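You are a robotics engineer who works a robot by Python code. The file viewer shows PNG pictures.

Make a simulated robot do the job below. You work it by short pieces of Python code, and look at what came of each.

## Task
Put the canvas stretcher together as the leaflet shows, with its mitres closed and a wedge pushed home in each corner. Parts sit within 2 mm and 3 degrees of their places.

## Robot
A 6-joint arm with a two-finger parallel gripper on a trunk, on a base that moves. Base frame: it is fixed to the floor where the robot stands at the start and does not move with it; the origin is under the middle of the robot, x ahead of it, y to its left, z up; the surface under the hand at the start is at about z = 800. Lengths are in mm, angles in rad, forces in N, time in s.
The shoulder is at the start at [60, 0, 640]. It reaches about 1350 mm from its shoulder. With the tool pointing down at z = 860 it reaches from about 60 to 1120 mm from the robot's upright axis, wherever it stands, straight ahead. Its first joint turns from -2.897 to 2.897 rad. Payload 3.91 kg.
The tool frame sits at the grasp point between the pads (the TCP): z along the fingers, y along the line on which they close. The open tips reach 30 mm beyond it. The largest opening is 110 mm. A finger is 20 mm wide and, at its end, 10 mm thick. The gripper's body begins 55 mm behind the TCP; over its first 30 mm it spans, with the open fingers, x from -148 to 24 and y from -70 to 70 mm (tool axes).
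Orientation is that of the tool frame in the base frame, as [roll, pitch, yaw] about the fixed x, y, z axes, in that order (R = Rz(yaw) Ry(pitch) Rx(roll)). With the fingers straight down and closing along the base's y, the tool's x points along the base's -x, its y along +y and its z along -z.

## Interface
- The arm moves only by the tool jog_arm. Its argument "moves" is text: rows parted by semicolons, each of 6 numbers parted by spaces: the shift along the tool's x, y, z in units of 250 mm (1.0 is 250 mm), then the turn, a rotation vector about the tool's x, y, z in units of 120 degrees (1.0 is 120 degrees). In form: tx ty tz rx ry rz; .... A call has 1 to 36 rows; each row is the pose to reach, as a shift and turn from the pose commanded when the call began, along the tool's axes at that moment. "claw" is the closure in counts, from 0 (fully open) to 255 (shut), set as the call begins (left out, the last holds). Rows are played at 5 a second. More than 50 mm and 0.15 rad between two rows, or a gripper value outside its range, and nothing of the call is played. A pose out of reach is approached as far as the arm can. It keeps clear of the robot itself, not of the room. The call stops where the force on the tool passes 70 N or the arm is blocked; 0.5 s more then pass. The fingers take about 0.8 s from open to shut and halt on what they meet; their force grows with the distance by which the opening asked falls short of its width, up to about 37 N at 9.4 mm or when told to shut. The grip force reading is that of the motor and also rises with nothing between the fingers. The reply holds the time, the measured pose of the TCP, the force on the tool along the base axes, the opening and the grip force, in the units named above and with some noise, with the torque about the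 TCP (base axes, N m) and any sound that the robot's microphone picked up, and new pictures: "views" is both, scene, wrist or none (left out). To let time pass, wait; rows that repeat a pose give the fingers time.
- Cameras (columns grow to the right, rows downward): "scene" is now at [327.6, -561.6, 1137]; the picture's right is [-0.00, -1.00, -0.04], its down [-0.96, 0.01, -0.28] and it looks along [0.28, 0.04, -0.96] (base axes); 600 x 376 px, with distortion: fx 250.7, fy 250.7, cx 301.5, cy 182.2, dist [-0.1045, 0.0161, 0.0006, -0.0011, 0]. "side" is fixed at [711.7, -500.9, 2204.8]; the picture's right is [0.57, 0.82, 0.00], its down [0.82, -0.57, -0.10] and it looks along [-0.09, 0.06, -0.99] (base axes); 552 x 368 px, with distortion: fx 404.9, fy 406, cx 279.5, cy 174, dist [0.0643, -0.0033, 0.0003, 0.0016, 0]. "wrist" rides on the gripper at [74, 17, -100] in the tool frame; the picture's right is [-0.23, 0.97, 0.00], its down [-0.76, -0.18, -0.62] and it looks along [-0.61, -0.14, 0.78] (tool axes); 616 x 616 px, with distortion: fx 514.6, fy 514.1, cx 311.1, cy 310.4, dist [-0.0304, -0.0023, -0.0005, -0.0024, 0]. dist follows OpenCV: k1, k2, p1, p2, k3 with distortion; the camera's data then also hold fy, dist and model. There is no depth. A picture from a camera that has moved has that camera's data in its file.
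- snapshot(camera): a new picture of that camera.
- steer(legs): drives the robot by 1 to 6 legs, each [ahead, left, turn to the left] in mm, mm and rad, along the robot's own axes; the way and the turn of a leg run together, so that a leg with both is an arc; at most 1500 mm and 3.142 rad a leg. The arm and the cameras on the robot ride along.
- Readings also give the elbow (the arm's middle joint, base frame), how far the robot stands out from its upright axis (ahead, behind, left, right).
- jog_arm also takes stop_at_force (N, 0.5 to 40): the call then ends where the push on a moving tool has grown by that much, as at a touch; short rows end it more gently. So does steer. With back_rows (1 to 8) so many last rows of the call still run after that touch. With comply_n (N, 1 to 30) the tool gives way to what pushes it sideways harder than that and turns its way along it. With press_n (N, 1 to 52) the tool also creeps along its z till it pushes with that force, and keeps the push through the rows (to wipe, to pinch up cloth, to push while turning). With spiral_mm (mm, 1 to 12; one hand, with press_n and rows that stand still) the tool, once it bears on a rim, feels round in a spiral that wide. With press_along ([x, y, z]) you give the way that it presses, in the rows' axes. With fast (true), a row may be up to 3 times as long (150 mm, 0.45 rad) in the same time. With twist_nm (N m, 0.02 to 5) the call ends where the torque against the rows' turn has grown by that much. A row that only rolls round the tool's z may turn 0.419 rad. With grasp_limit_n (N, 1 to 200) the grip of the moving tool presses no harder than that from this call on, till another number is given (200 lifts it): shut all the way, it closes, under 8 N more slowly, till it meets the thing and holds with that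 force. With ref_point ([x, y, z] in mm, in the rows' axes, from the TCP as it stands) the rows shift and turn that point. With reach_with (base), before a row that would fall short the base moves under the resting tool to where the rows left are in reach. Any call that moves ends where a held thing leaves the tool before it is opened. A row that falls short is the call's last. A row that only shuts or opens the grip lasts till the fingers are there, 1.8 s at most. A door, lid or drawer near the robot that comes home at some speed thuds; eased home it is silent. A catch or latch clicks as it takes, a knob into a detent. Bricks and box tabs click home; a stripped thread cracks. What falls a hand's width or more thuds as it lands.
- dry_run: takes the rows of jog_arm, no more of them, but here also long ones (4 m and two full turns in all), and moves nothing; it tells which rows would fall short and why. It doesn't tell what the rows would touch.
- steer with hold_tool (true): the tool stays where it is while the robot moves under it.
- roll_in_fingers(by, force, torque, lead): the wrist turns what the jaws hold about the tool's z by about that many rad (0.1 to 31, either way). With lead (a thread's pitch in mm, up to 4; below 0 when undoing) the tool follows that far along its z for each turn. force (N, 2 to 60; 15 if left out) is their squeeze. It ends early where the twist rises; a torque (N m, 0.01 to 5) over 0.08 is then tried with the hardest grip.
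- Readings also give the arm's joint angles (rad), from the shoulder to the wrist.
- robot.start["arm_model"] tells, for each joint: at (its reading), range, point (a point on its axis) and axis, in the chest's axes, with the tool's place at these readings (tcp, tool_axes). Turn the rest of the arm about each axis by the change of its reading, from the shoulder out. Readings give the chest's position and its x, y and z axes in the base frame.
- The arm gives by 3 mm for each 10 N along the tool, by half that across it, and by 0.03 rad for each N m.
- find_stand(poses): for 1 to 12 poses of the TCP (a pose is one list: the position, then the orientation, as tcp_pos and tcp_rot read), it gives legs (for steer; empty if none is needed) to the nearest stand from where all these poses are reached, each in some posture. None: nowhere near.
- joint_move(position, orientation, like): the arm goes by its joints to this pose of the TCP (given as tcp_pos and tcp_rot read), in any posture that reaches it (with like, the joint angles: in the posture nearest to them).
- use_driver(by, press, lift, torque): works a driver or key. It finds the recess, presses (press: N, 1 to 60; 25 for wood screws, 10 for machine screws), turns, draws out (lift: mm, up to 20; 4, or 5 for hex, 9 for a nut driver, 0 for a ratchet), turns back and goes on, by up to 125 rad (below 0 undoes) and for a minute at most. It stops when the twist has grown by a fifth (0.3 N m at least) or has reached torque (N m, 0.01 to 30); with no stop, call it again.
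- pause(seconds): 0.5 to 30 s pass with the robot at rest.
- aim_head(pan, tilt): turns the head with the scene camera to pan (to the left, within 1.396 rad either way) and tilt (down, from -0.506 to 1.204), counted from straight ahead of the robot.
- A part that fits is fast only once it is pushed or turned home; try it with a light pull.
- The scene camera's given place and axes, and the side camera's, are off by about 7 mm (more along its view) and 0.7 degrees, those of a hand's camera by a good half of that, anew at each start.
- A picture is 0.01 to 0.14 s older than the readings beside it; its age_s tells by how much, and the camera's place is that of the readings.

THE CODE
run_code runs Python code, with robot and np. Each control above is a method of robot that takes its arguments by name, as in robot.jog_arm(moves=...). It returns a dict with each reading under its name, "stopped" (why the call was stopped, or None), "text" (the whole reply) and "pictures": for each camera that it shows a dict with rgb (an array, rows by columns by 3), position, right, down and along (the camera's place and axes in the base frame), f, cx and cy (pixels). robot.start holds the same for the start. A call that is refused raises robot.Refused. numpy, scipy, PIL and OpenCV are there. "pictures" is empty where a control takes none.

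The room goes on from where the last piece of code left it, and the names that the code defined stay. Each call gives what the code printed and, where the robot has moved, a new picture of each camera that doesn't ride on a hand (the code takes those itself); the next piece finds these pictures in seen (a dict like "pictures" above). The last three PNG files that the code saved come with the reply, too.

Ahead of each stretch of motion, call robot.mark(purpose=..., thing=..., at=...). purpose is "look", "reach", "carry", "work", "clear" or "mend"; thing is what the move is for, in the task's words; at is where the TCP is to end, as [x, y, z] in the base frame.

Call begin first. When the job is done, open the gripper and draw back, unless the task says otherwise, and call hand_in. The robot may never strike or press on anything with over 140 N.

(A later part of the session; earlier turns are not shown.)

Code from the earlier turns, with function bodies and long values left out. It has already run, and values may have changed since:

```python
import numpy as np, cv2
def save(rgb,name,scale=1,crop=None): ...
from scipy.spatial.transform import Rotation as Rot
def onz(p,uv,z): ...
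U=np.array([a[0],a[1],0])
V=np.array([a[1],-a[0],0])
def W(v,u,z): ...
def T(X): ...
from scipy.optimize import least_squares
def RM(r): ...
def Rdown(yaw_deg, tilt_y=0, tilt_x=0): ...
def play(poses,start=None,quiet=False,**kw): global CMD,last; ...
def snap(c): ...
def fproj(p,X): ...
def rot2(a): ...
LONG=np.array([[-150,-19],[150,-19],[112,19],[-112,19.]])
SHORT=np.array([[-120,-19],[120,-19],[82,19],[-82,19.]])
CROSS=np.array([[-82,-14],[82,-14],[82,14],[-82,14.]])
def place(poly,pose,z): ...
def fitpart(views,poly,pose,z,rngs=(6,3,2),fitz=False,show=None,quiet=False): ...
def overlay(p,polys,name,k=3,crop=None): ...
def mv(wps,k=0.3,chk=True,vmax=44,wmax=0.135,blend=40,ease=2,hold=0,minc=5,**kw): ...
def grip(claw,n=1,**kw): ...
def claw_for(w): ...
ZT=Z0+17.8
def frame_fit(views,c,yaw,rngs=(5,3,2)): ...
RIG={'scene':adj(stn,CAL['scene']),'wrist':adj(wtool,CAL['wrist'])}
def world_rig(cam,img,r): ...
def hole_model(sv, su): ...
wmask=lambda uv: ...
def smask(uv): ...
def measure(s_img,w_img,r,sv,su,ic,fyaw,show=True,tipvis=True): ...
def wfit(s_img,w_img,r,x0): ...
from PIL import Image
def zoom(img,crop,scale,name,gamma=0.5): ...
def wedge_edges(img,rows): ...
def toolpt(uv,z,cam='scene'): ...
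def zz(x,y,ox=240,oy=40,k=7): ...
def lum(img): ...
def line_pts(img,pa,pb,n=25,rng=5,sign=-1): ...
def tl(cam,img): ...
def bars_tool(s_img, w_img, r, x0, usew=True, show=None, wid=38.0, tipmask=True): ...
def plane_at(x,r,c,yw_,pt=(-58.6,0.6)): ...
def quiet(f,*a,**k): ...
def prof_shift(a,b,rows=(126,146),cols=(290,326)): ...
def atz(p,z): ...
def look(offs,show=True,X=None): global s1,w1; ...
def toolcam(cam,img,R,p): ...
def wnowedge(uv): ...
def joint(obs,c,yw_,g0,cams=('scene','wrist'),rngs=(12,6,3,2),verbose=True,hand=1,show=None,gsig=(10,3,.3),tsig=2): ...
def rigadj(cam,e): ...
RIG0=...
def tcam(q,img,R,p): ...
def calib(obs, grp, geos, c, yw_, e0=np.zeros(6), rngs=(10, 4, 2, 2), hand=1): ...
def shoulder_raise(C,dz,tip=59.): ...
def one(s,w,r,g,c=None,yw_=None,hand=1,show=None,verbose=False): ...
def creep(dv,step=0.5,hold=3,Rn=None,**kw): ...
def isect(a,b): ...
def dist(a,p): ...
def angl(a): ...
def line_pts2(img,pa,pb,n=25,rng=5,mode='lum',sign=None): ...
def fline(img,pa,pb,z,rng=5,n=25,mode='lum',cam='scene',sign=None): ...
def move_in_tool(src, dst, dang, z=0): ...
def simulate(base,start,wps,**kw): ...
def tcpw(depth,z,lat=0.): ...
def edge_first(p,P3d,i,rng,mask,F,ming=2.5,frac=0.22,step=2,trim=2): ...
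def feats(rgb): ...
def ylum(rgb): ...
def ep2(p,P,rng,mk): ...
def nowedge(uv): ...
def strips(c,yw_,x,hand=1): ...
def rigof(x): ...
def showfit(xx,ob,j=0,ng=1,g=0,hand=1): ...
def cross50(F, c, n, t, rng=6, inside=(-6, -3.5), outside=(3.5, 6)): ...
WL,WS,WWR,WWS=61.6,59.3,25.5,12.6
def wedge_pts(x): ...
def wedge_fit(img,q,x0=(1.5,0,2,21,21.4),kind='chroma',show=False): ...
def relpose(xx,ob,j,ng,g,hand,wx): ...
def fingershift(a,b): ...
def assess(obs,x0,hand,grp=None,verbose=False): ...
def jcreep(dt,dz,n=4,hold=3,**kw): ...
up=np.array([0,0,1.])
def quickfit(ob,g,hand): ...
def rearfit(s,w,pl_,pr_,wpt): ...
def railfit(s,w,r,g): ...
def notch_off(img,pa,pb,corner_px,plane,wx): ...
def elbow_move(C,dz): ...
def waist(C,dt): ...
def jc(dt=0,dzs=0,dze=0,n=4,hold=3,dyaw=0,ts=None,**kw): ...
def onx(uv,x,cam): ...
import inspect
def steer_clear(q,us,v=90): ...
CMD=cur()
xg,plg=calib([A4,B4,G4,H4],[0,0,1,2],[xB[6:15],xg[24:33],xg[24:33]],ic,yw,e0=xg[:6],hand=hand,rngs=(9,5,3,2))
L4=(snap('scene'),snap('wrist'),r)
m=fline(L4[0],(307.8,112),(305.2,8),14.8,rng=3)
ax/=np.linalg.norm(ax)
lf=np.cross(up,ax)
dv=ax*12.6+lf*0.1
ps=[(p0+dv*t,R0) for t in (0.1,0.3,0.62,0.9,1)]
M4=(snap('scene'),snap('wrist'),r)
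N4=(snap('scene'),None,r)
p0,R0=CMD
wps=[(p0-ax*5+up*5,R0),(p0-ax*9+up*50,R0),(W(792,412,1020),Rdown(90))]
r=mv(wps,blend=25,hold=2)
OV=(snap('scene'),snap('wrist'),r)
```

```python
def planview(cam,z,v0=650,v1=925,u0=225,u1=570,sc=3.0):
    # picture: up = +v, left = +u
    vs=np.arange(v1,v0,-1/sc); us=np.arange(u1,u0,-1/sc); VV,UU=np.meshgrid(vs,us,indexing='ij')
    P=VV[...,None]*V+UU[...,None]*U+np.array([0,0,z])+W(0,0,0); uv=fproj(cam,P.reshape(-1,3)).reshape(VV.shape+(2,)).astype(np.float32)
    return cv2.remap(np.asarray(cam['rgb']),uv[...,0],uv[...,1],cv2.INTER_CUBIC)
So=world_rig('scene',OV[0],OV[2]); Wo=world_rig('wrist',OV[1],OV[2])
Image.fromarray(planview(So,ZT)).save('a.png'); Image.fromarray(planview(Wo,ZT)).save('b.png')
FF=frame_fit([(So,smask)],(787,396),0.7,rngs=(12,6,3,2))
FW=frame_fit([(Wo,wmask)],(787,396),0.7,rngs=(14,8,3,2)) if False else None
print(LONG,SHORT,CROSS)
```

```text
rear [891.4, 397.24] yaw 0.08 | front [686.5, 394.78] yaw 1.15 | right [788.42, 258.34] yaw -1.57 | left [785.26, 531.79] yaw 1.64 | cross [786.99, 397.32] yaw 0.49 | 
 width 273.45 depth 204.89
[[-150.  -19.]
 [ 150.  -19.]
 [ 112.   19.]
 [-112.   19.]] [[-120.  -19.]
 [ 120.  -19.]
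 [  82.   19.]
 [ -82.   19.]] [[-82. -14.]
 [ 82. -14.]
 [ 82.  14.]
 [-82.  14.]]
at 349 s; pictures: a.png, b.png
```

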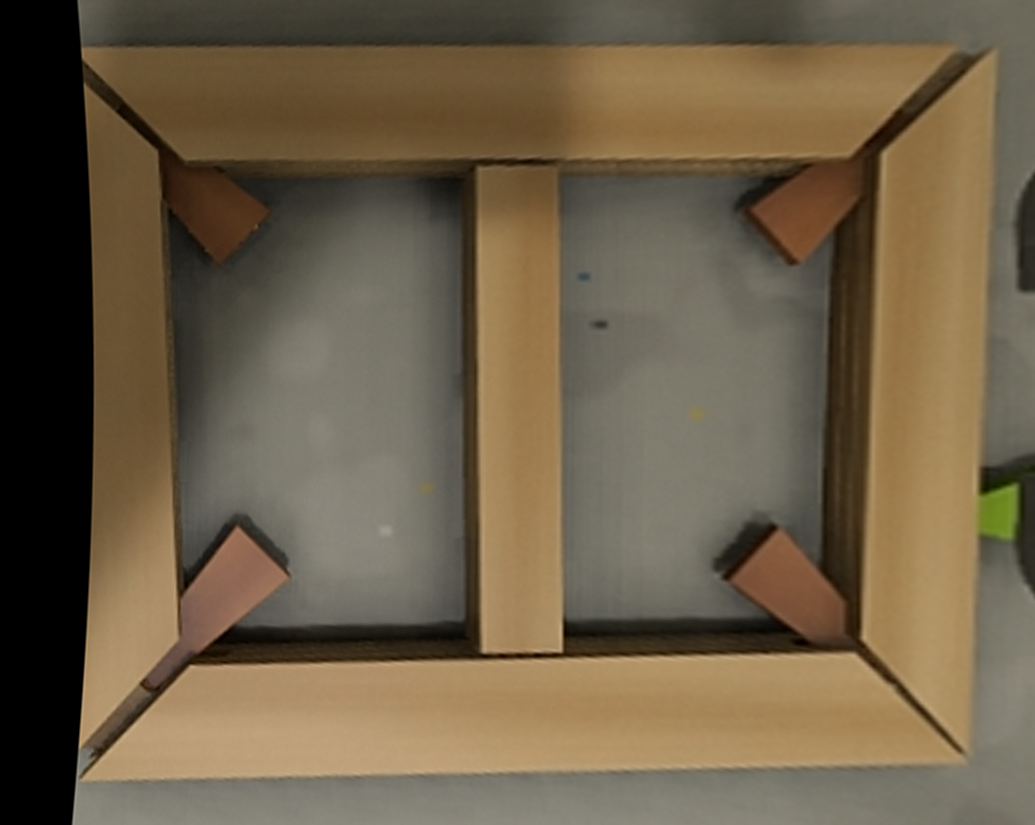

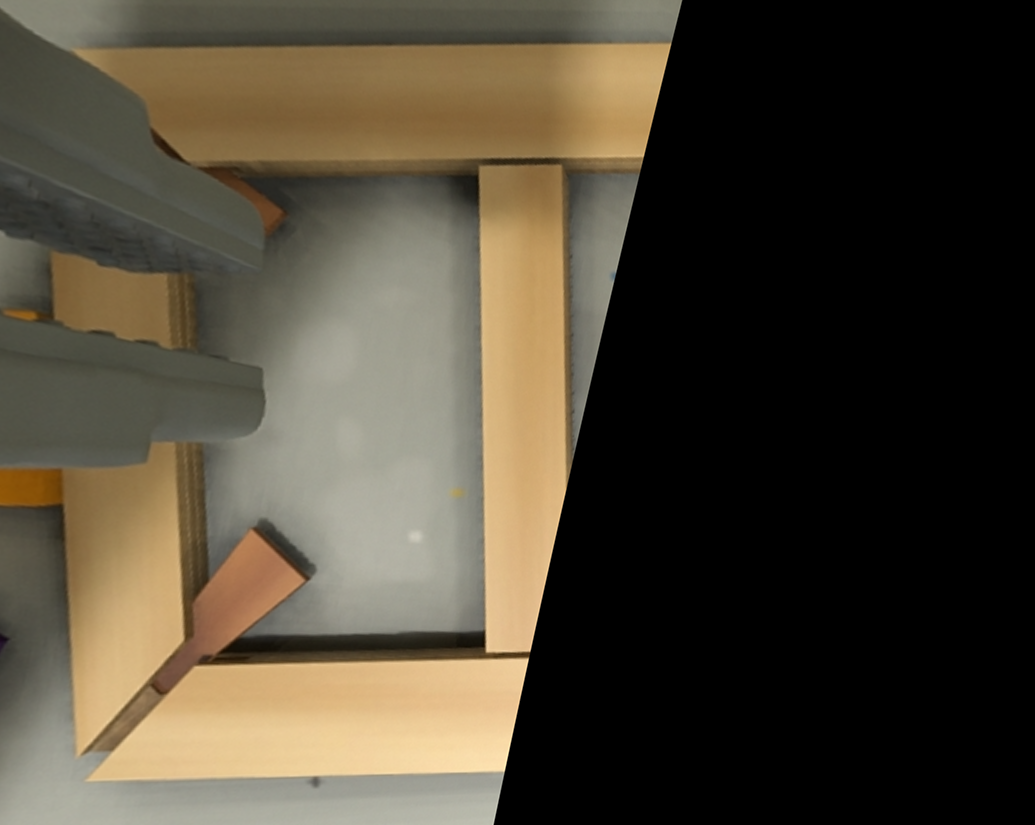

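```python
BN=['rear','front','right','left','cross']; BP=dict(rear=LONG,front=LONG,right=SHORT,left=SHORT,cross=CROSS); BY=dict(rear=90,front=270,right=0,left=180,cross=0)
def barpoly(nm,g): return place(BP[nm],(g[0],g[1],g[2]+BY[nm]),ZT)
def fingmask(op):
    hw=95+op*2.2
    return lambda uv: not(uv[1]>290 and abs(uv[0]-308)<hw)
def fullfit(obs,G,e0,rngs=(4,3,2,2),gs=None,masks=None,verbose=True,wbias=True):
    n=len(obs); x=np.r_[e0,np.concatenate([G[k] for k in BN]),np.zeros(6*n),0.,0.]; xp=x.copy(); xp[:6]=0
    gs=gs or {k:(5,5,2) for k in BN}
    sig=np.r_[[2,2,1,10,10,10],np.concatenate([gs[k] for k in BN]),np.tile([.7,.7,2,3,3,2],n),.4,.4]; o=21
    def cs(x,j):
        e=x[o+6*j:o+6+6*j]; r=obs[j][2]; R=Rot.from_rotvec(e[3:]/1000).as_matrix()@RM(r); p=np.array(r['tcp_pos'])+e[:3]
        ms=masks[j] if masks else (fingmask(r['opening']),lambda uv: wmask(uv) and not(150<uv[0]<420 and uv[1]>180))
        return [(tcam(rigadj('scene',x[:6]),obs[j][0],R,p),ms[0]),(tcam(RIG0['wrist'],obs[j][1],R,p),ms[1])]
    PP=lambda x:[barpoly(k,x[6+3*i:9+3*i]) for i,k in enumerate(BN)]
    for it,rng in enumerate(rngs):
        M=PP(x); E=[]
        for j in range(n):
            for ci,(p,mk) in enumerate(cs(x,j)):
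                Y=ylum(p['rgb'])
                for bi,P in enumerate(M):
                    e=sum([edge_first(p,P,i,rng,mk,Y,ming=3.5,frac=0.3,step=2 if i in(1,3) else 3,trim=4) for i in range(4)],[])
                    if e: E.append((j,ci,bi,np.array([k[0] for k in e]),np.array([k[1] for k in e]),np.array([k[2] for k in e]),np.array([k[3] for k in e])))
        def f(x,detail=False):
            M=PP(x); C=[cs(x,j) for j in range(n)]; res=[(x-xp)/sig*(2.0 if it==0 else 0.7)]; det=[]
            for j,ci,bi,idx,t,uv,nn in E:
                P=M[bi]; X=P[idx]*(1-t[:,None])+P[(idx+1)%4]*t[:,None]; rr=((fproj(C[j][ci][0],X)-uv)*nn).sum(1)+x[-2+ci]
                fs=2 if it==0 else 0.4; res.append(np.sign(rr)*fs*np.sqrt(np.log1p((rr/fs)**2)))
                if detail: det.append('%d%s-%s '%(j,'sw'[ci],BN[bi])+','.join('%d:%.2f'%((idx==i).sum(),np.median(rr[idx==i])) if (idx==i).any() else '-' for i in range(4)))
            return det if detail else np.concatenate(res)
        x=least_squares(f,x).x
    Gn={k:x[6+3*i:9+3*i].copy() for i,k in enumerate(BN)}
    if verbose:
        print('rig',np.round(x[:6],2),'pose',np.round(x[o:-2],2),'bias',np.round(x[-2:],2)); print(' | '.join(f(x,True))); print({k:np.round(v,2).tolist() for k,v in Gn.items()})
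    return Gn,x,[cs(x,j) for j in range(n)]
def seams(G):
    P={k:np.array([T(q)[:2] for q in barpoly(k,G[k])]) for k in BN}
    for nm,a,b in (('FR','front','right'),('RR','rear','right'),('FL','front','left'),('RL','rear','left')):
        d=[(np.linalg.norm(P[a][i]-P[b][j]),i,j) for i in (2,3) for j in (2,3)]; _,i,j=min(d); io={2:1,3:0}
        ax=P[a][io[i]]-P[a][i]; ax/=np.linalg.norm(ax); nn=np.array([-ax[1],ax[0]]); nn*=-np.sign(nn@(P[a].mean(0)-P[a][i]))
        print(nm,'gap in %.2f out %.2f  short bar deeper by %.2f'%((P[b][j]-P[a][i])@nn,(P[b][io[j]]-P[a][io[i]])@nn,(P[b][j]-P[a][i])@ax))
    c=G['cross']
    for k,sg in (('front',-1),('rear',1)):
        e=c[:2]+sg*82*(rot2(c[2])@np.array([1,0])); q=rot2(-G[k][2])@(e-G[k][:2]); print('cross-',k,'gap %.2f side %.2f angle %.2f'%(-sg*q[0]-19,q[1],c[2]-G[k][2]))
G0_=dict(rear=np.array([891.4,396.5,0.08]),front=np.array([686.5,395.5,1.15]),right=np.array([791.5,258.3,-1.57]),left=np.array([793,531.8,1.64]),cross=np.array([788.5,397.3,0.49]))
GO,xo,co=fullfit([OV],G0_,xg[:6]); seams(GO)
overlay(co[0][0][0],[barpoly(k,GO[k]) for k in BN],'a.png',3,(120,0,470,310)); overlay(co[0][1][0],[barpoly(k,GO[k]) for k in BN],'b.png',2,(0,0,616,340))
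```

```text
rig [ 1.96 -1.61  0.31  0.41 -3.68 -1.25] pose [ 0.02  0.05  2.25 -0.86  2.86 -0.18] bias [-0.02 -0.02]
0s-rear 97:-0.04,19:-0.09,73:-0.02,23:-0.08 | 0s-front 98:-0.04,23:-0.08,73:-0.04,23:0.04 | 0s-right 9:0.02,22:0.04,53:-0.06,23:0.05 | 0s-left -,20:-0.03,53:0.02,13:-0.07 | 0s-cross 53:0.16,11:0.01,53:0.07,11:0.20 | 0w-rear 40:-0.16,-,34:-0.15,- | 0w-front 45:-0.00,-,36:-0.02,23:-0.10 | 0w-left 22:-0.09,23:-0.01,8:-0.02,- | 0w-cross 32:0.23,11:0.26,53:0.17,5:0.50
{'rear': [891.65, 396.89, 0.52], 'front': [685.79, 393.6, 1.25], 'right': [792.91, 258.16, -2.0], 'left': [791.81, 532.43, 2.67], 'cross': [788.54, 395.57, 0.84]}
FR gap in 4.58 out 1.54  short bar deeper by -1.57
RR gap in 6.15 out 8.51  short bar deeper by 8.63
FL gap in 8.47 out 7.14  short bar deeper by -3.57
RL gap in 3.87 out 5.89  short bar deeper by 8.18
cross- front gap 1.76 side 0.32 angle -0.41
cross- rear gap 2.13 side 0.08 angle 0.32
at 349 s; pictures: a.png, b.png
```

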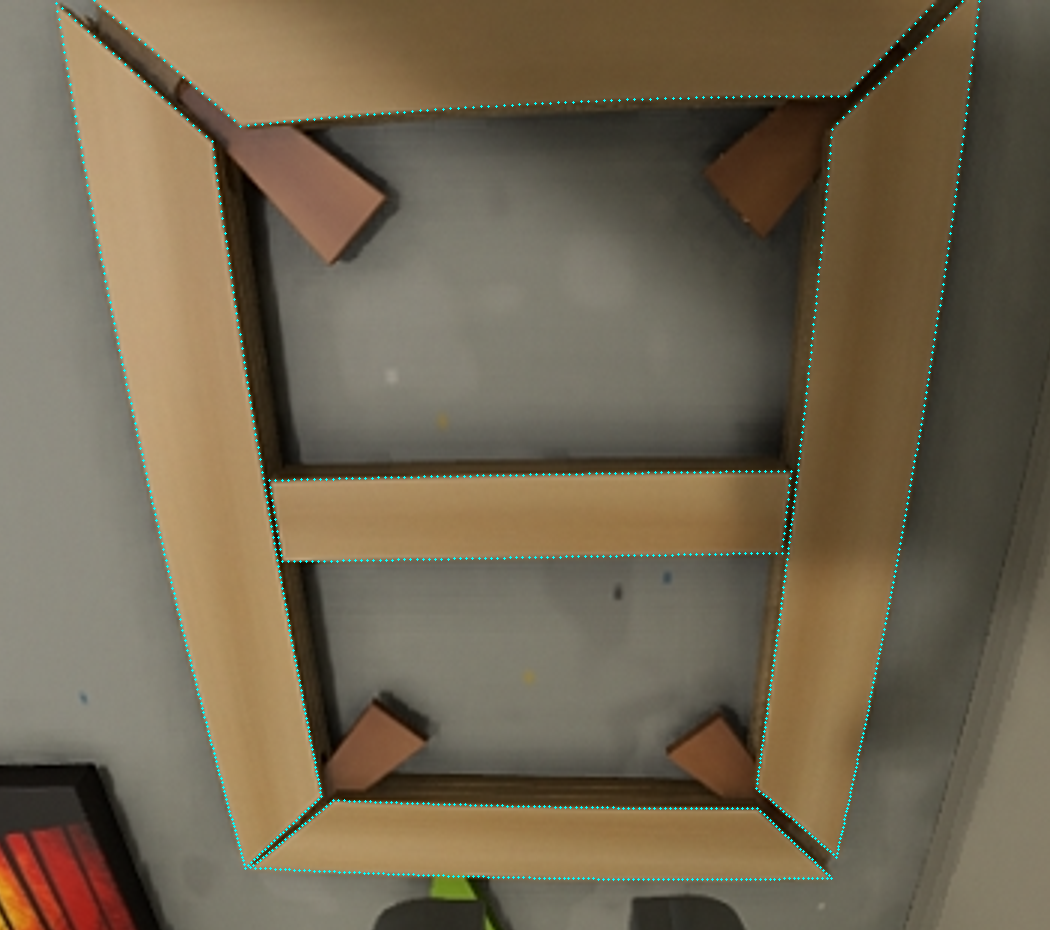

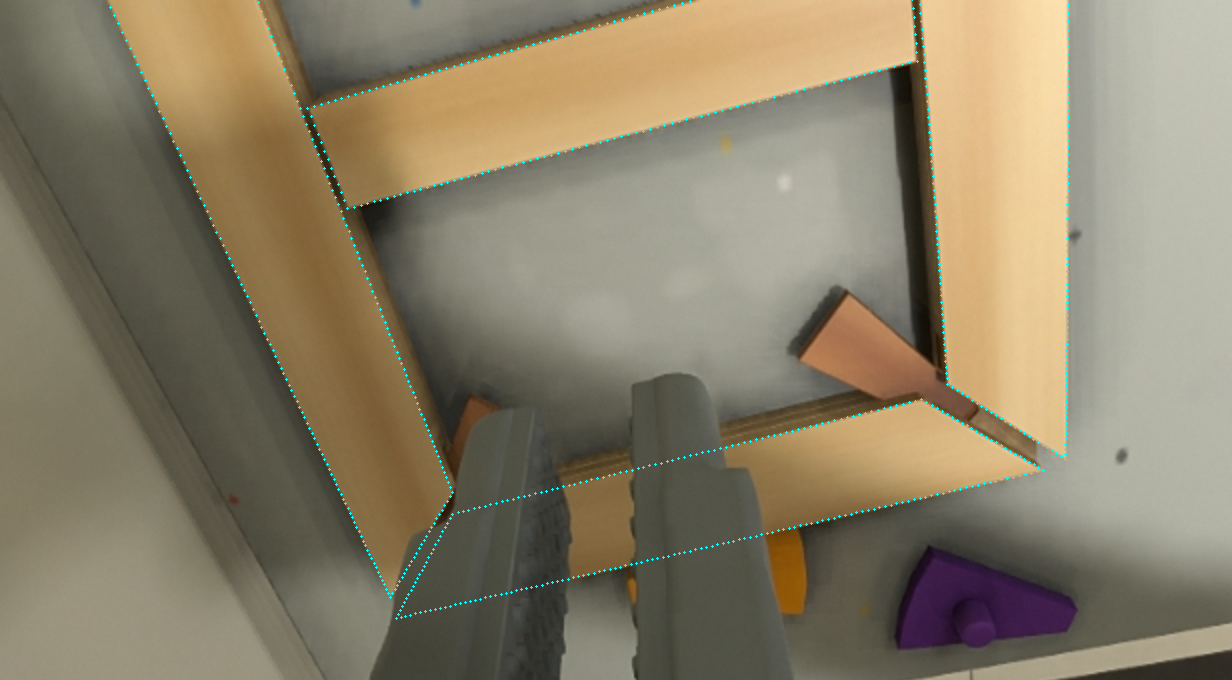

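```python
RIG['scene']=rigof(xo)
def onbar(g,along,nm):
    d=rot2(g[2])@(np.array([0,1.]) if nm in('rear','front') else np.array([1.,0])); return g[:2]+d*along
gp=onbar(GO['front'],48,'front'); print(gp)
Rg=Rdown(90+GO['front'][2])
robot.mark(purpose='mend',thing='front long bar',at=[float(a) for a in W(gp[0],gp[1],832.8)])
r=mv([(W(gp[0]+4,gp[1],905),Rg),(W(gp[0],gp[1],872),Rg)],claw=claw_for(56),hold=2,blend=25)
P1=(snap('scene'),snap('wrist'),r)
G1_,x1,c1_=fullfit([OV,P1],GO,xo[:6],rngs=(8,5,3,2)); seams(G1_)
overlay(c1_[1][0][0],[barpoly(k,G1_[k]) for k in BN],'a.png',2); overlay(c1_[1][1][0],[barpoly(k,G1_[k]) for k in BN],'b.png',2,(0,0,616,420))
```

```text
[684.746 441.586]
n 9 ikerr 0.0 dq 0.10 q [0.64, 0.14, 0.0, 1.78, 0.0, 1.22, -2.25] {'leaf1': (247, 'cam', 4), 'leaf2': (683, 'cam', 0), 'box': (544, 'cam', 6), 'edge': (174, 'upper', 0), 'wall': (121, 'body', 0)} elbow [ 263.839  763.512 1221.15 ]
t 350.4 stop: None | tcp [682.834 442.842 872.1  ] F [-0.111  0.279  0.4  ] tq [0.01, -0.03, 0.03] open 55.6 grip 0.0 q [0.635, 0.136, 0.0, 1.78, 0.002, 1.223, -2.239]
   > mean force: [-0.13, -0.01, -0.38]
   > joints allow a turn about the tool's z of: [5.236, -0.698]
   off by [-1.912  1.257  0.1  ] [ 0.988  0.612 -3.779]
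rig [ 1.8  -0.63  0.32  4.1  -3.22 -1.09] pose [-0.32  0.09  2.21 -0.5   5.03 -0.4   0.4  -0.11  0.02  1.03  1.37  0.58] bias [-0.02 -0.04]
0s-rear 97:-0.06,19:-0.16,73:-0.04,23:-0.17 | 0s-front 98:-0.01,23:-0.07,73:-0.02,23:0.10 | 0s-right 10:0.00,22:0.03,53:-0.04,23:0.03 | 0s-left -,20:-0.01,53:-0.02,13:-0.02 | 0s-cross 53:0.19,11:0.09,53:0.03,11:0.15 | 0w-rear 40:-0.16,-,34:-0.11,- | 0w-front 46:-0.06,-,36:-0.10,23:-0.07 | 0w-left 22:-0.13,23:0.05,8:-0.06,- | 0w-cross 32:0.20,11:0.25,53:0.22,5:0.52 | 1s-front 25:0.08,-,24:-0.02,15:-0.03 | 1s-left -,12:-0.04,20:-0.05,- | 1s-cross 13:0.09,-,14:0.21,- | 1w-front 17:-0.10,-,17:-0.04,- | 1w-left -,-,13:-0.02,- | 1w-cross 12:0.71,-,21:0.09,11:0.03
{'rear': [890.78, 396.65, 0.52], 'front': [684.93, 393.55, 1.21], 'right': [791.95, 257.95, -2.08], 'left': [791.01, 532.3, 2.67], 'cross': [787.7, 395.42, 0.78]}
FR gap in 4.60 out 1.52  short bar deeper by -1.57
RR gap in 6.26 out 8.70  short bar deeper by 8.66
FL gap in 8.41 out 7.03  short bar deeper by -3.60
RL gap in 3.90 out 5.92  short bar deeper by 8.33
cross- front gap 1.79 side 0.31 angle -0.43
cross- rear gap 2.08 side 0.07 angle 0.26
at 350 s; pictures: scene, side, a.png, b.png
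```

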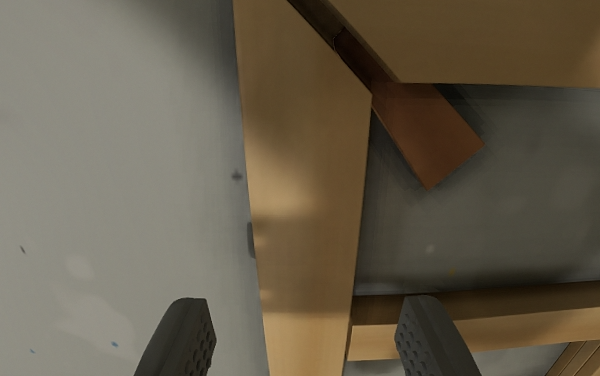

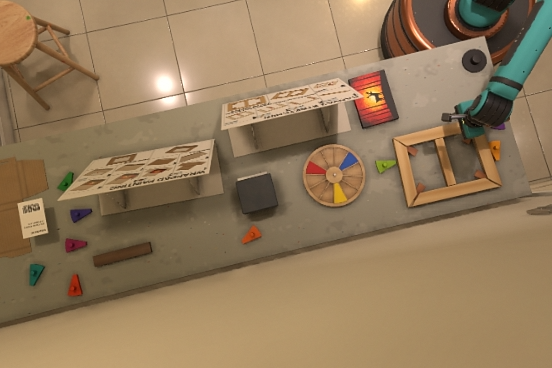

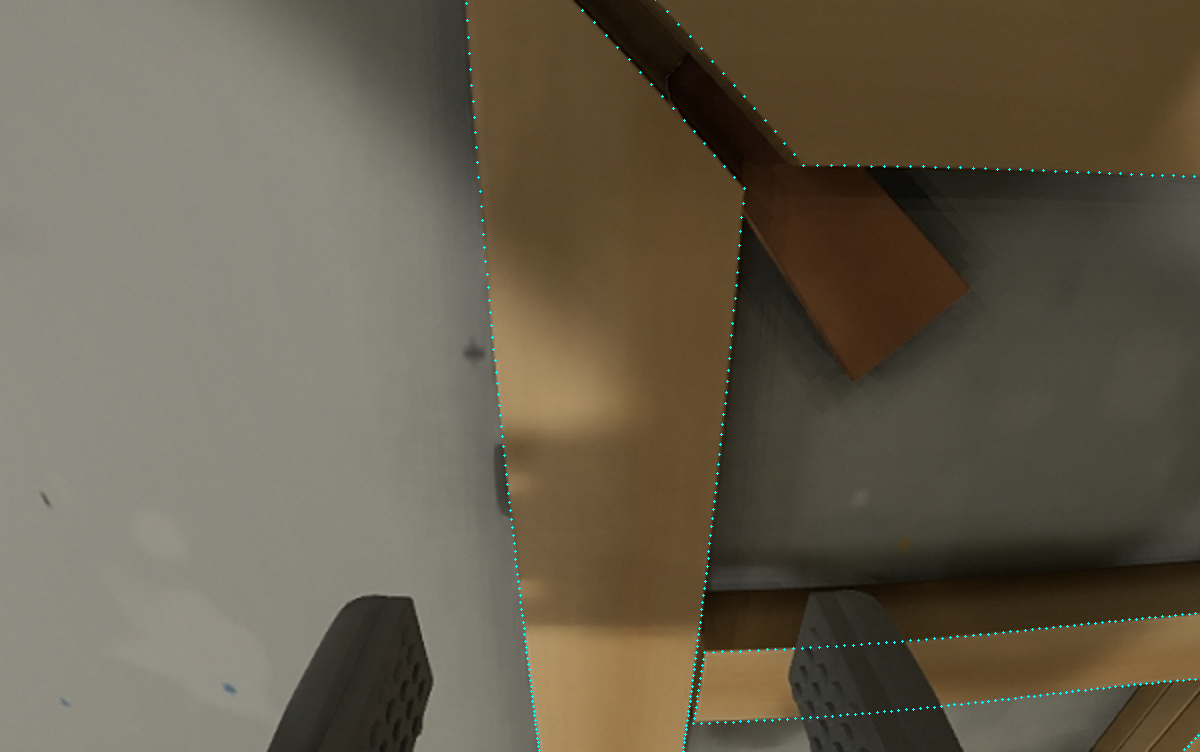

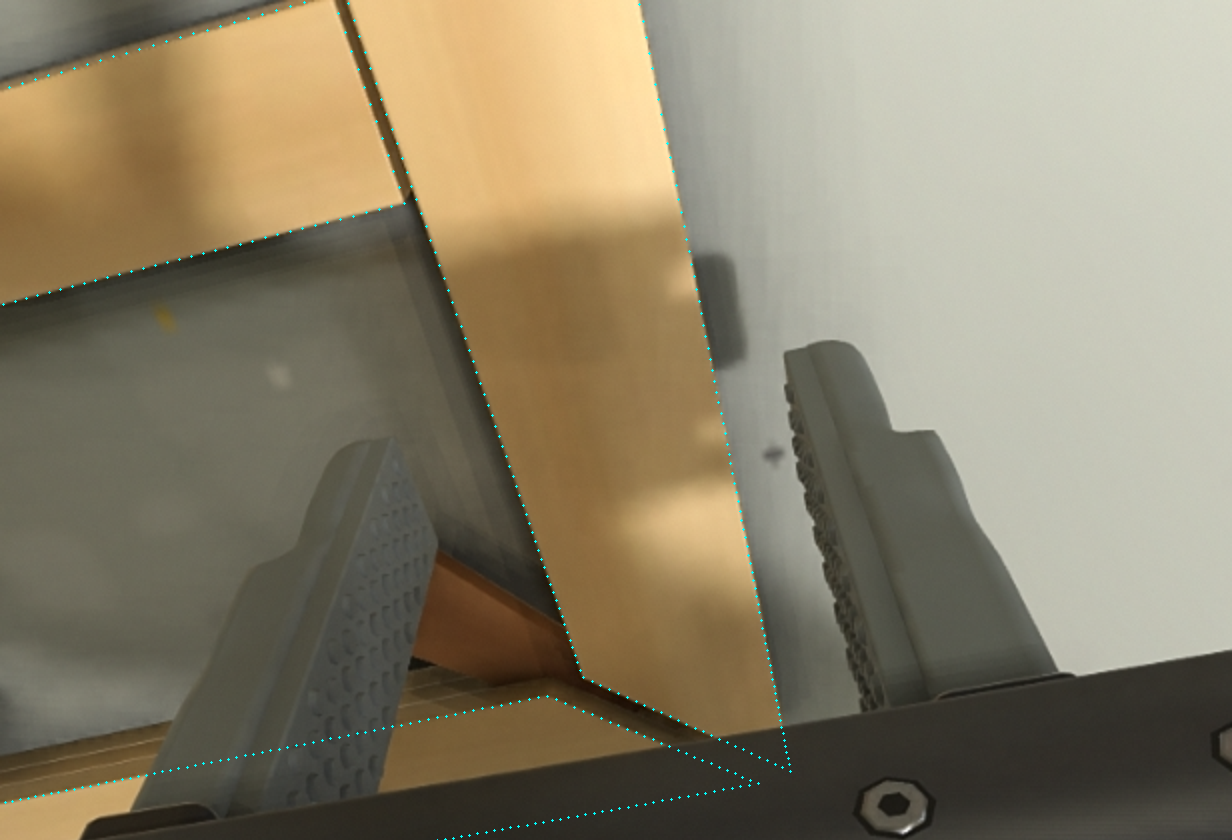

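```python
cam=c1_[1][0][0]
WG=np.array([[0,-WWR/2],[WS,-WWS/2],[WL,-4.45],[WL,4.45],[WS,WWS/2],[0,WWR/2]])
def inside(P2,q):
    c=[np.cross(P2[(i+1)%4]-P2[i],q-P2[i])/np.linalg.norm(P2[(i+1)%4]-P2[i]) for i in range(4)]; return min(c) if np.cross(P2[1]-P2[0],P2[2]-P2[1])>0 else min(-np.array(c))
def wedgefit(cams,G,cn,show=None,zt=ZT-6.6,d0=0):
    sb='left' if cn[1]=='L' else 'right'; P={k:np.array([T(q)[:2] for q in barpoly(k,G[k])]) for k in BN}
    i=(2,3)[int(np.argmax([P[sb][j][0] for j in (2,3)]))] if cn[0]=='R' else (2,3)[int(np.argmin([P[sb][j][0] for j in (2,3)]))]
    c=P[sb][i]; ax=P[sb][{2:1,3:0}[i]]-c; ax/=np.linalg.norm(ax); ya=np.degrees(np.arctan2(ax[1],ax[0]))
    views=[]
    for p,mk in cams:
        def m(uv,p=p,mk=mk):
            if not mk(uv): return False
            q=T(onz(p,uv,ZT)).ravel()[:2]; return all(inside(P[k],q)<-2 for k in BN)
        views.append((p,[0,4,5],m))
    q=fitpart(views,WG,np.r_[c-ax*(39.1+d0),ya],zt,rngs=(7,4,2),quiet=True)
    d=q[:2]-c; tip=q[:2]+WL*(rot2(q[2])@np.array([1,0]))-c; nn=np.array([-ax[1],ax[0]])
    print(cn,'wedge end %.2f out, side %.2f (tip side %.2f), angle %.2f'%(-d@ax,d@nn,tip@nn,(q[2]-ya+180)%360-180)); return q
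q3=wedgefit(c1_[1],G1_,'FL')
for cn in ('FL','RL','FR','RR'): wedgefit(c1_[0][:1],G1_,cn)
Pw=np.array([T(a)[:2] for a in place(WG,q3,ZT)]); Pf=np.array([T(a)[:2] for a in barpoly('front',G1_['front'])]); print(Pf)
for a,b in ((0,1),(5,4)):
    d=Pw[b]-Pw[a]; d/=np.linalg.norm(d); print([round(float(np.cross(d,Pf[k]-Pw[a])),2) for k in (2,3)])
overlay(cam,[place(WG,q3,ZT-6.6)],'a.png',4,(290,0,520,220))
zoom(P1[0],(290,0,520,220),4,'s.png',0.5)
```

```text
FL wedge end 38.99 out, side 2.56 (tip side 0.98), angle -1.47
FL wedge end 40.06 out, side 1.90 (tip side -0.01), angle -1.77
RL wedge end 40.32 out, side 0.97 (tip side 0.12), angle -0.79
FR wedge end 41.36 out, side -4.47 (tip side 0.35), angle 4.48
RR wedge end 40.97 out, side 0.79 (tip side 0.29), angle -0.46
[[662.774 543.114]
 [669.093 243.181]
 [706.284 281.973]
 [701.566 505.923]]
[189.45, 14.87]
[139.07, -1.25]
at 350 s; pictures: a.png, s.png
```

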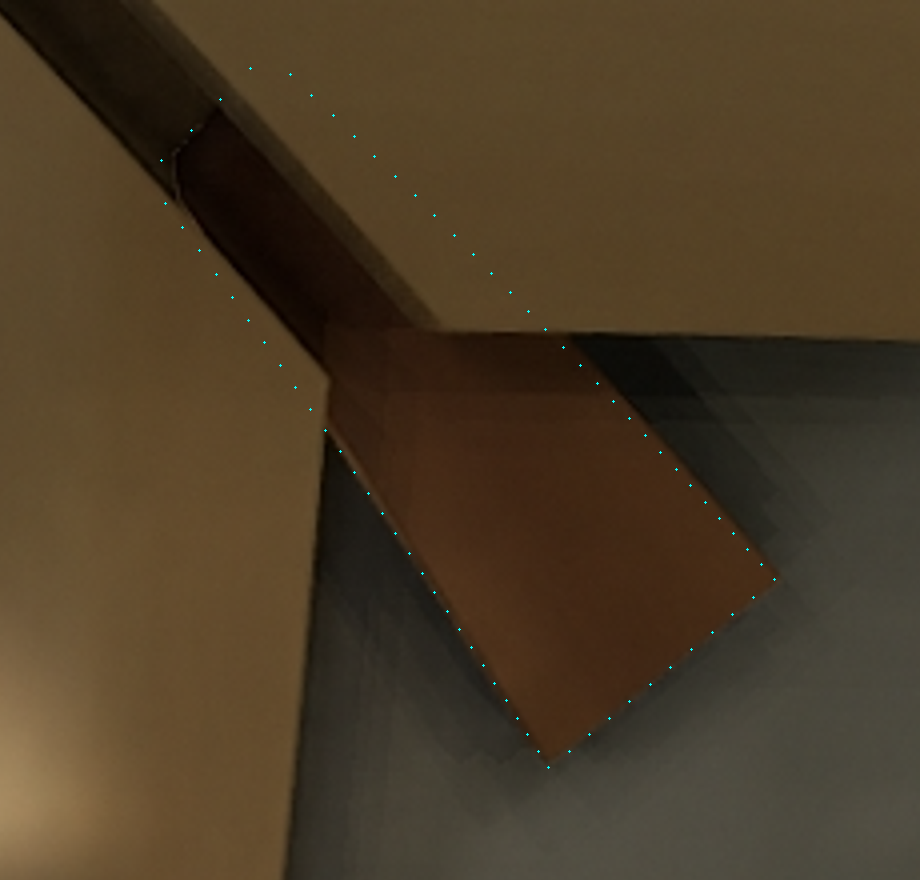

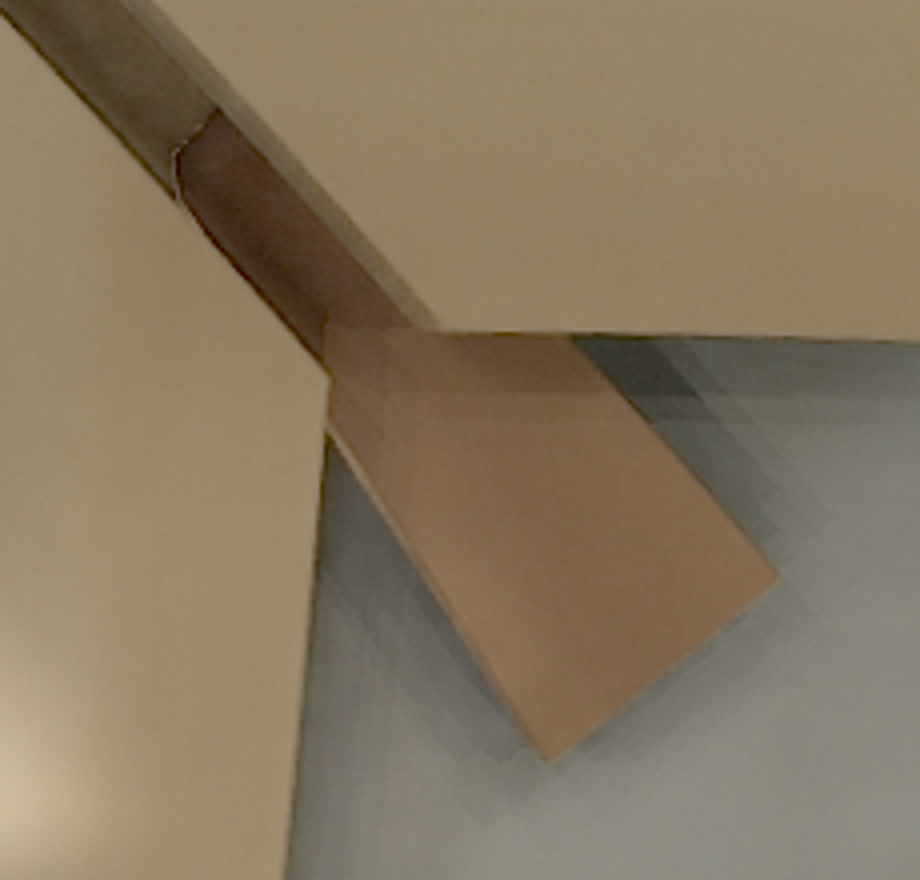

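```python
def fitpose(x,ob,j):
    e=x[21+6*j:27+6*j]; return np.array(ob[2]['tcp_pos'])+e[:3],Rot.from_rotvec(e[3:]/1000).as_matrix()@RM(ob[2])
def toolyaw(R): a=T(-R[:,0]+W(0,0,0)); return np.degrees(np.arctan2(a[1],a[0]))
pf,Rf=fitpose(x1,P1,1); print(T(pf),toolyaw(Rf),T(CMD[0]),toolyaw(CMD[1]))
gp=onbar(G1_['front'],49,'front'); dv=W(gp[0],gp[1],832.9)-pf; dyw=90+G1_['front'][2]-toolyaw(Rf); print(T(dv),dyw)
tg=(CMD[0]+dv,Rot.from_rotvec(up*np.radians(dyw)).as_matrix()@CMD[1])
r=mv([tg],vmax=14,hold=2,k=0)
r=grip(255,n=2)
P2=(snap('scene'),snap('wrist'),r)
save(P2[0]['rgb'],'s.png',2); save(P2[1]['rgb'],'w.png',1.3)
```

```text
[683.247 442.891 872.124] 91.06482174285546 [684.172 441.963 872.03 ] 91.18351086058755
[  0.65   -0.354 -39.224] 0.14212141833806413
n 7 ikerr 0.0 dq 0.02 q [0.64, 0.16, 0.0, 1.83, 0.0, 1.15, -2.25] {'leaf1': (252, 'cam', 0), 'leaf2': (705, 'cam', 2), 'box': (540, 'cam', 3), 'edge': (202, 'upper', 4), 'wall': (221, 'body', 2)} elbow [ 272.846  756.441 1218.47 ]
t 351.9 stop: None | tcp [685.321 442.001 832.4  ] F [-0.481  0.67   0.6  ] tq [-0.04, 0.01, -0.02] open 55.6 grip 0.0 q [0.635, 0.157, 0.0, 1.827, 0.002, 1.157, -2.248]
   > mean force: [-0.15, -0.39, -0.25]
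   > joints allow a turn about the tool's z of: [5.236, -0.698]
   off by [ 0.498  0.393 -0.406] [3.663 1.508 3.877]
t 353.0 stop: None | tcp [685.449 441.406 832.5  ] F [ 0.351 -0.614  0.1  ] tq [-0.01, -0.02, 0.0] open 37.5 grip 37.5 q [0.635, 0.159, 0.0, 1.826, 0.002, 1.159, -2.248]
   > mean force: [0.03, 0.04, 0.12]
   > joints allow a turn about the tool's z of: [5.236, -0.698]
at 353 s; pictures: scene, side, s.png, w.png
```

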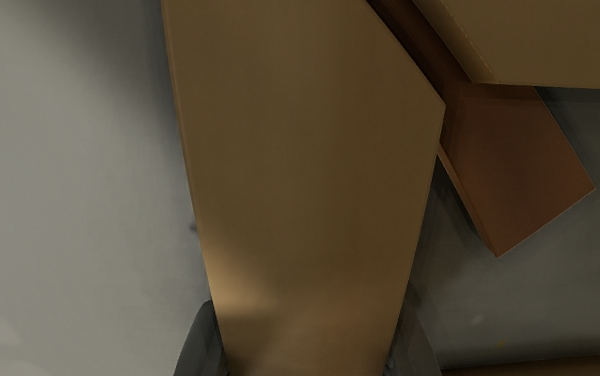

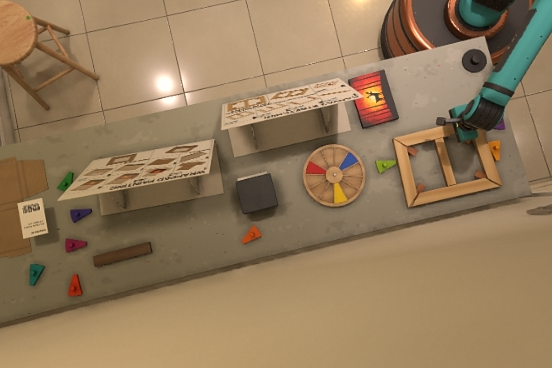

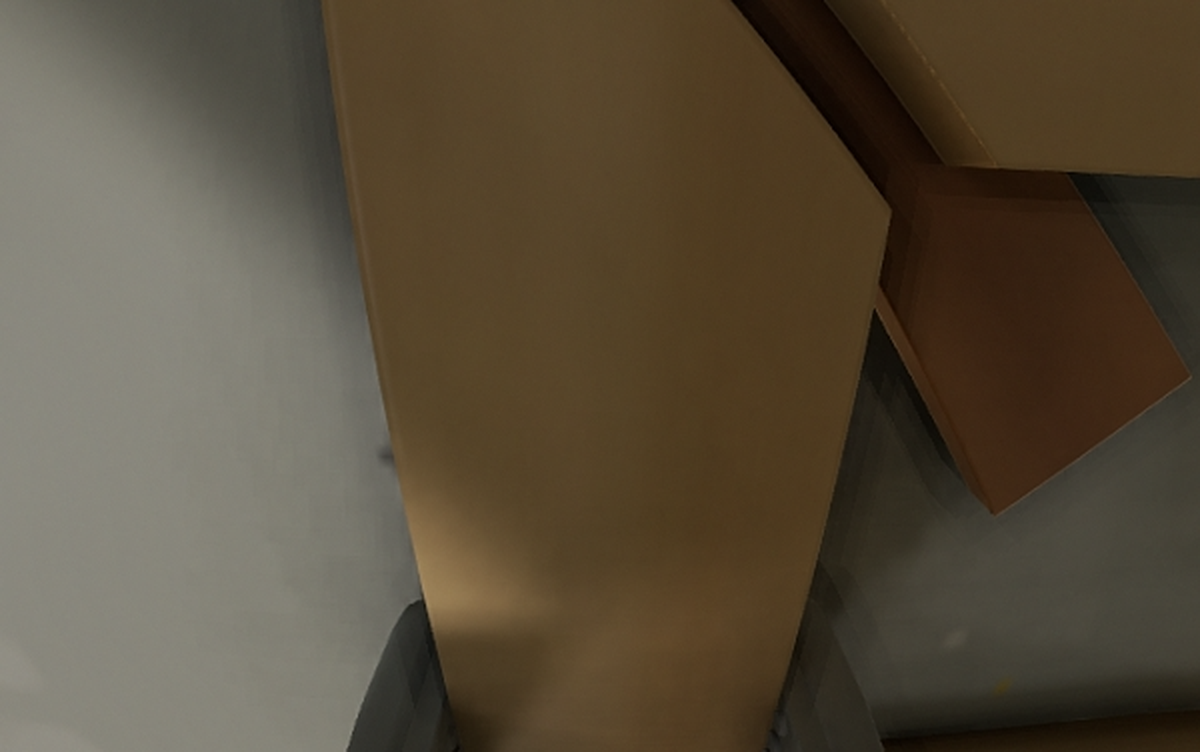

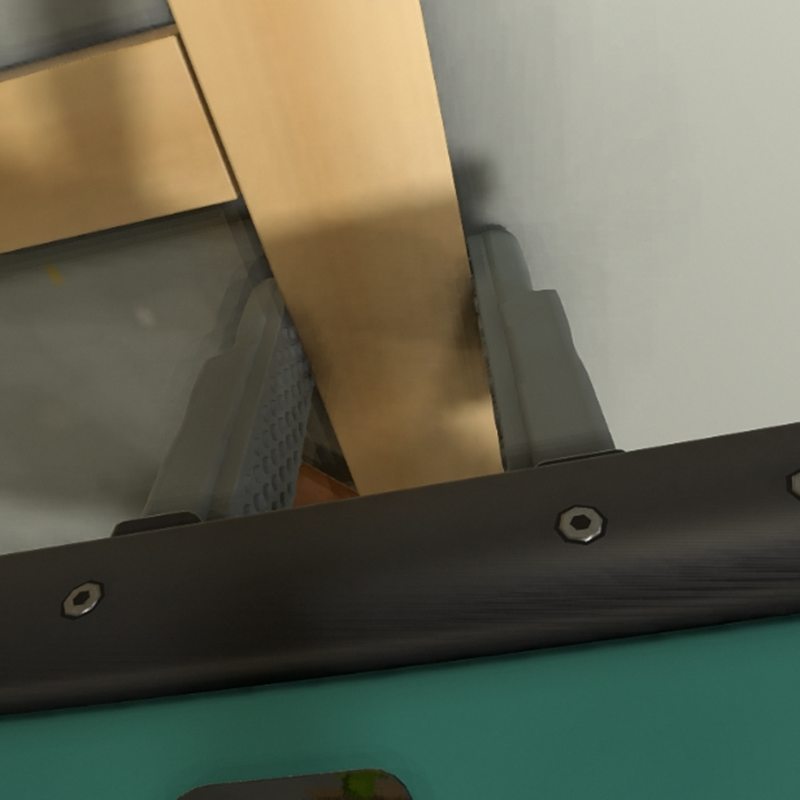

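```python
src=inspect.getsource(fullfit).replace("xp=x.copy(); xp[:6]=0","xp=x.copy(); xp[:6]=0 if rsig is None else e0").replace("wbias=True","rsig=None,psig=(.7,.7,2,3,3,2)").replace("np.r_[[2,2,1,10,10,10],","np.r_[rsig or [2,2,1,10,10,10],").replace("np.tile([.7,.7,2,3,3,2],n)","np.tile(psig,n)").replace("def fullfit","def fullfit2")
exec(src)
fix=(0.05,0.05,0.03)
mk_s=lambda uv: not(uv[1]>290 and (170<uv[0]<232 or 380<uv[0]<445)) and not(430<uv[0]<470 and 100<uv[1]<170)
mk_w=lambda uv: wmask(uv) and not(uv[1]>165 and (100<uv[0]<250 or 355<uv[0]<480))
gs=dict(rear=fix,right=fix,left=fix,cross=(0.3,0.3,0.15),front=(3,0.3,1))
G2_,x2,c2_=fullfit2([P2],G1_,x1[:6],rngs=(12,7,4,2),gs=gs,masks=[(mk_s,mk_w)],rsig=[.5,.5,.3,3,3,3],psig=(2,2,2,3,3,4)); seams(G2_)
overlay(c2_[0][0][0],[barpoly(k,G2_[k]) for k in BN],'a.png',2); overlay(c2_[0][1][0],[barpoly(k,G2_[k]) for k in BN],'b.png',2,(0,0,616,420))
pf,Rf=fitpose(x2,P2,0); print(T(pf),toolyaw(Rf),T(CMD[0]),toolyaw(CMD[1]))
```

```text
rig [ 1.8  -0.5   0.29  3.87 -3.54 -1.34] pose [-0.37  0.69  0.17  0.98 -0.67 -0.79] bias [ 0.07 -0.1 ]
0s-front 8:-0.08,-,9:-0.01,7:0.00 | 0s-left -,4:-0.02,5:-0.04,- | 0w-front 12:-0.06,-,16:-0.04,- | 0w-cross 9:0.66,-,13:0.07,11:0.02
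{'rear': [890.78, 396.65, 0.52], 'front': [685.82, 393.63, 1.14], 'right': [791.95, 257.95, -2.08], 'left': [791.01, 532.3, 2.67], 'cross': [787.79, 395.4, 0.77]}
FR gap in 4.10 out 1.08  short bar deeper by -1.01
RR gap in 6.26 out 8.70  short bar deeper by 8.66
FL gap in 7.65 out 6.21  short bar deeper by -2.90
RL gap in 3.90 out 5.92  short bar deeper by 8.32
cross- front gap 0.99 side 0.27 angle -0.37
cross- rear gap 2.00 side 0.04 angle 0.25
[684.853 441.91  832.674] 91.50266146805917 [684.823 441.608 832.806] 91.32563227892562
at 353 s; pictures: a.png, b.png
```

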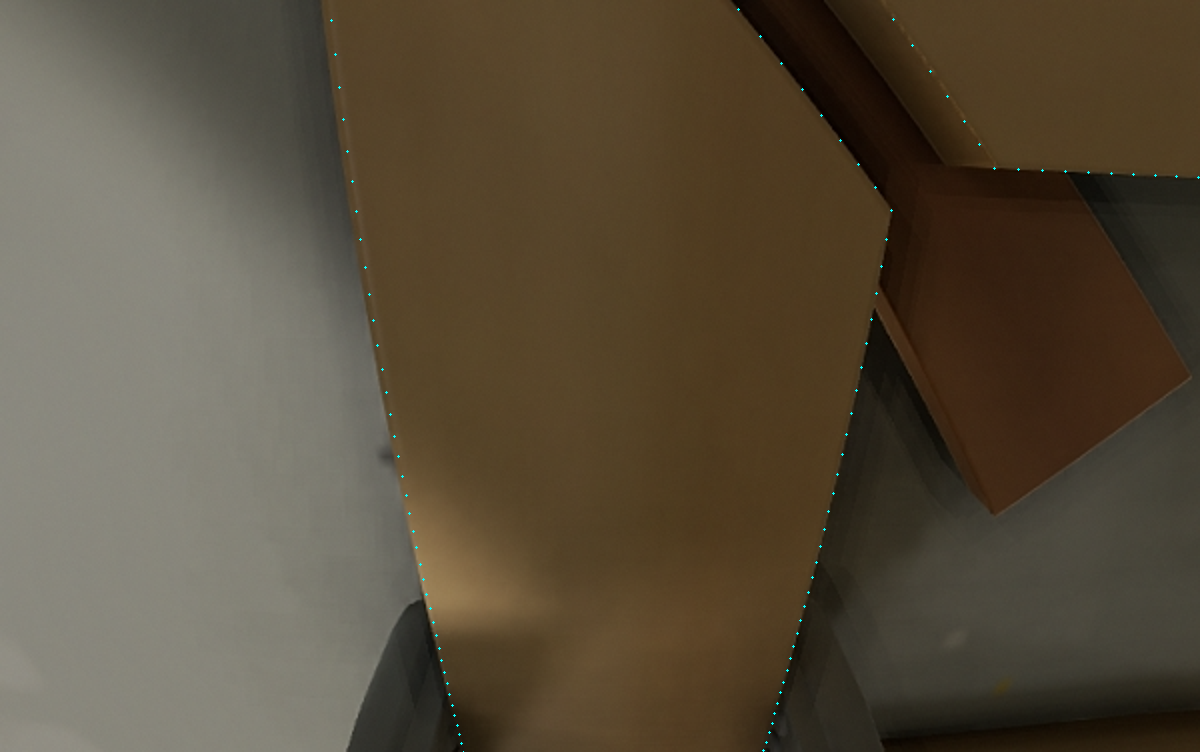

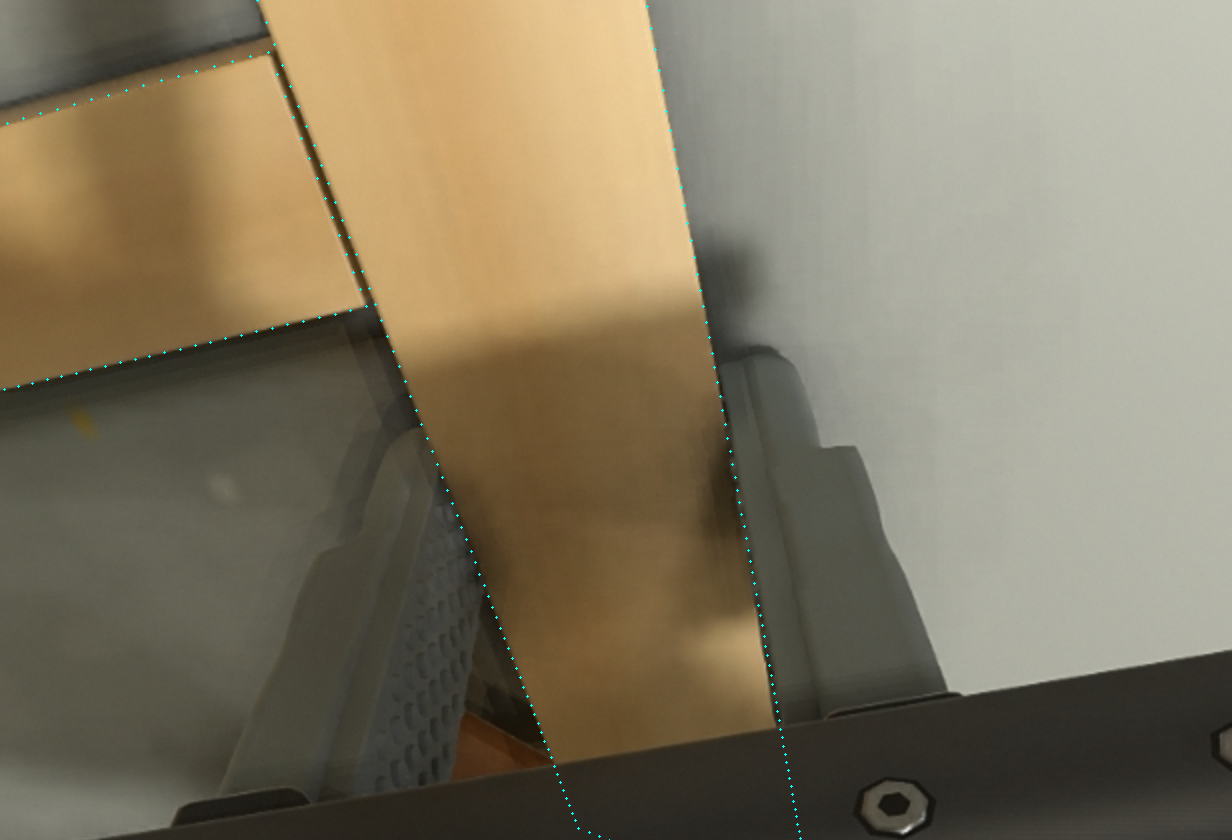

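```python
def shifted(g,t,pf,dz=0):
    dth=t[2]-g[2]; q=T(pf)[:2]; qn=np.array(t[:2])+rot2(dth)@(q-g[:2]); d=qn-q
    return d[0]*V+d[1]*U+up*dz, Rot.from_rotvec(up*np.radians(dth)).as_matrix()@CMD[1]
gr=G2_['rear']; tf=np.r_[gr[:2]+rot2(gr[2])@np.array([-202+0.7,0]),gr[2]]; print(tf)
dv,Rn=shifted(G2_['front'],tf,pf); print(T(dv))
robot.mark(purpose='mend',thing='front long bar',at=[float(a) for a in CMD[0]+dv])
r=creep(dv,step=0.8,hold=3,Rn=Rn)
P3=(snap('scene'),snap('wrist'),r)
Gg={k:v.copy() for k,v in G2_.items()}; Gg['front']=tf.copy(); Gg['cross']=np.r_[gr[:2]+rot2(gr[2])@np.array([-101+0.7,0]),gr[2]]
gs=dict(rear=fix,right=fix,left=(0.3,0.3,0.1),cross=(2,1,0.5),front=(3,3,1))
G3_,x3,c3_=fullfit2([P3],Gg,x2[:6],rngs=(12,7,4,2),gs=gs,masks=[(mk_s,mk_w)],rsig=[.3,.3,.2,2,2,2],psig=(2,2,2,3,3,4)); seams(G3_)
overlay(c3_[0][0][0],[barpoly(k,G3_[k]) for k in BN],'a.png',2); overlay(c3_[0][1][0],[barpoly(k,G3_[k]) for k in BN],'b.png',2,(0,0,616,420))
pf,Rf=fitpose(x3,P3,0); print(T(pf),toolyaw(Rf),T(CMD[0]),toolyaw(CMD[1]))
```

```text
[689.484 394.822   0.521]
[4.187 1.196 0.   ]
t 354.9 stop: None | tcp [688.536 443.386 831.5  ] F [-1.099 -1.297  0.   ] tq [0.11, -0.0, -0.02] open 37.5 grip 37.2 q [0.63, 0.161, 0.0, 1.824, -0.003, 1.157, -2.231]
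   > mean force: [-0.46, -0.14, -0.02]
   > joints allow a turn about the tool's z of: [5.236, -0.698]
rig [ 1.81 -0.54  0.34  3.88 -3.8  -1.1 ] pose [-0.65 -0.13  1.43 -1.4   0.49 -0.04] bias [ 0.07 -0.28]
0s-front 9:-0.12,-,9:0.04,7:0.02 | 0s-left -,5:0.03,6:0.01,- | 0w-front 12:0.11,-,16:0.02,- | 0w-cross 9:0.02,-,13:-0.01,11:0.01
{'rear': [890.78, 396.65, 0.52], 'front': [688.39, 394.58, 0.55], 'right': [791.95, 257.95, -2.08], 'left': [791.05, 532.3, 2.67], 'cross': [789.8, 395.81, 0.7]}
FR gap in 3.59 out 1.12  short bar deeper by 0.46
RR gap in 6.26 out 8.70  short bar deeper by 8.66
FL gap in 4.55 out 2.56  short bar deeper by -0.73
RL gap in 3.88 out 5.89  short bar deeper by 8.35
cross- front gap 0.42 side 0.04 angle 0.15
cross- rear gap -0.02 side 0.33 angle 0.18
[687.981 443.022 832.932] 90.97240774551224 [689.009 442.804 832.806] 90.70952730310633
at 355 s; pictures: scene, side, a.png, b.png
```

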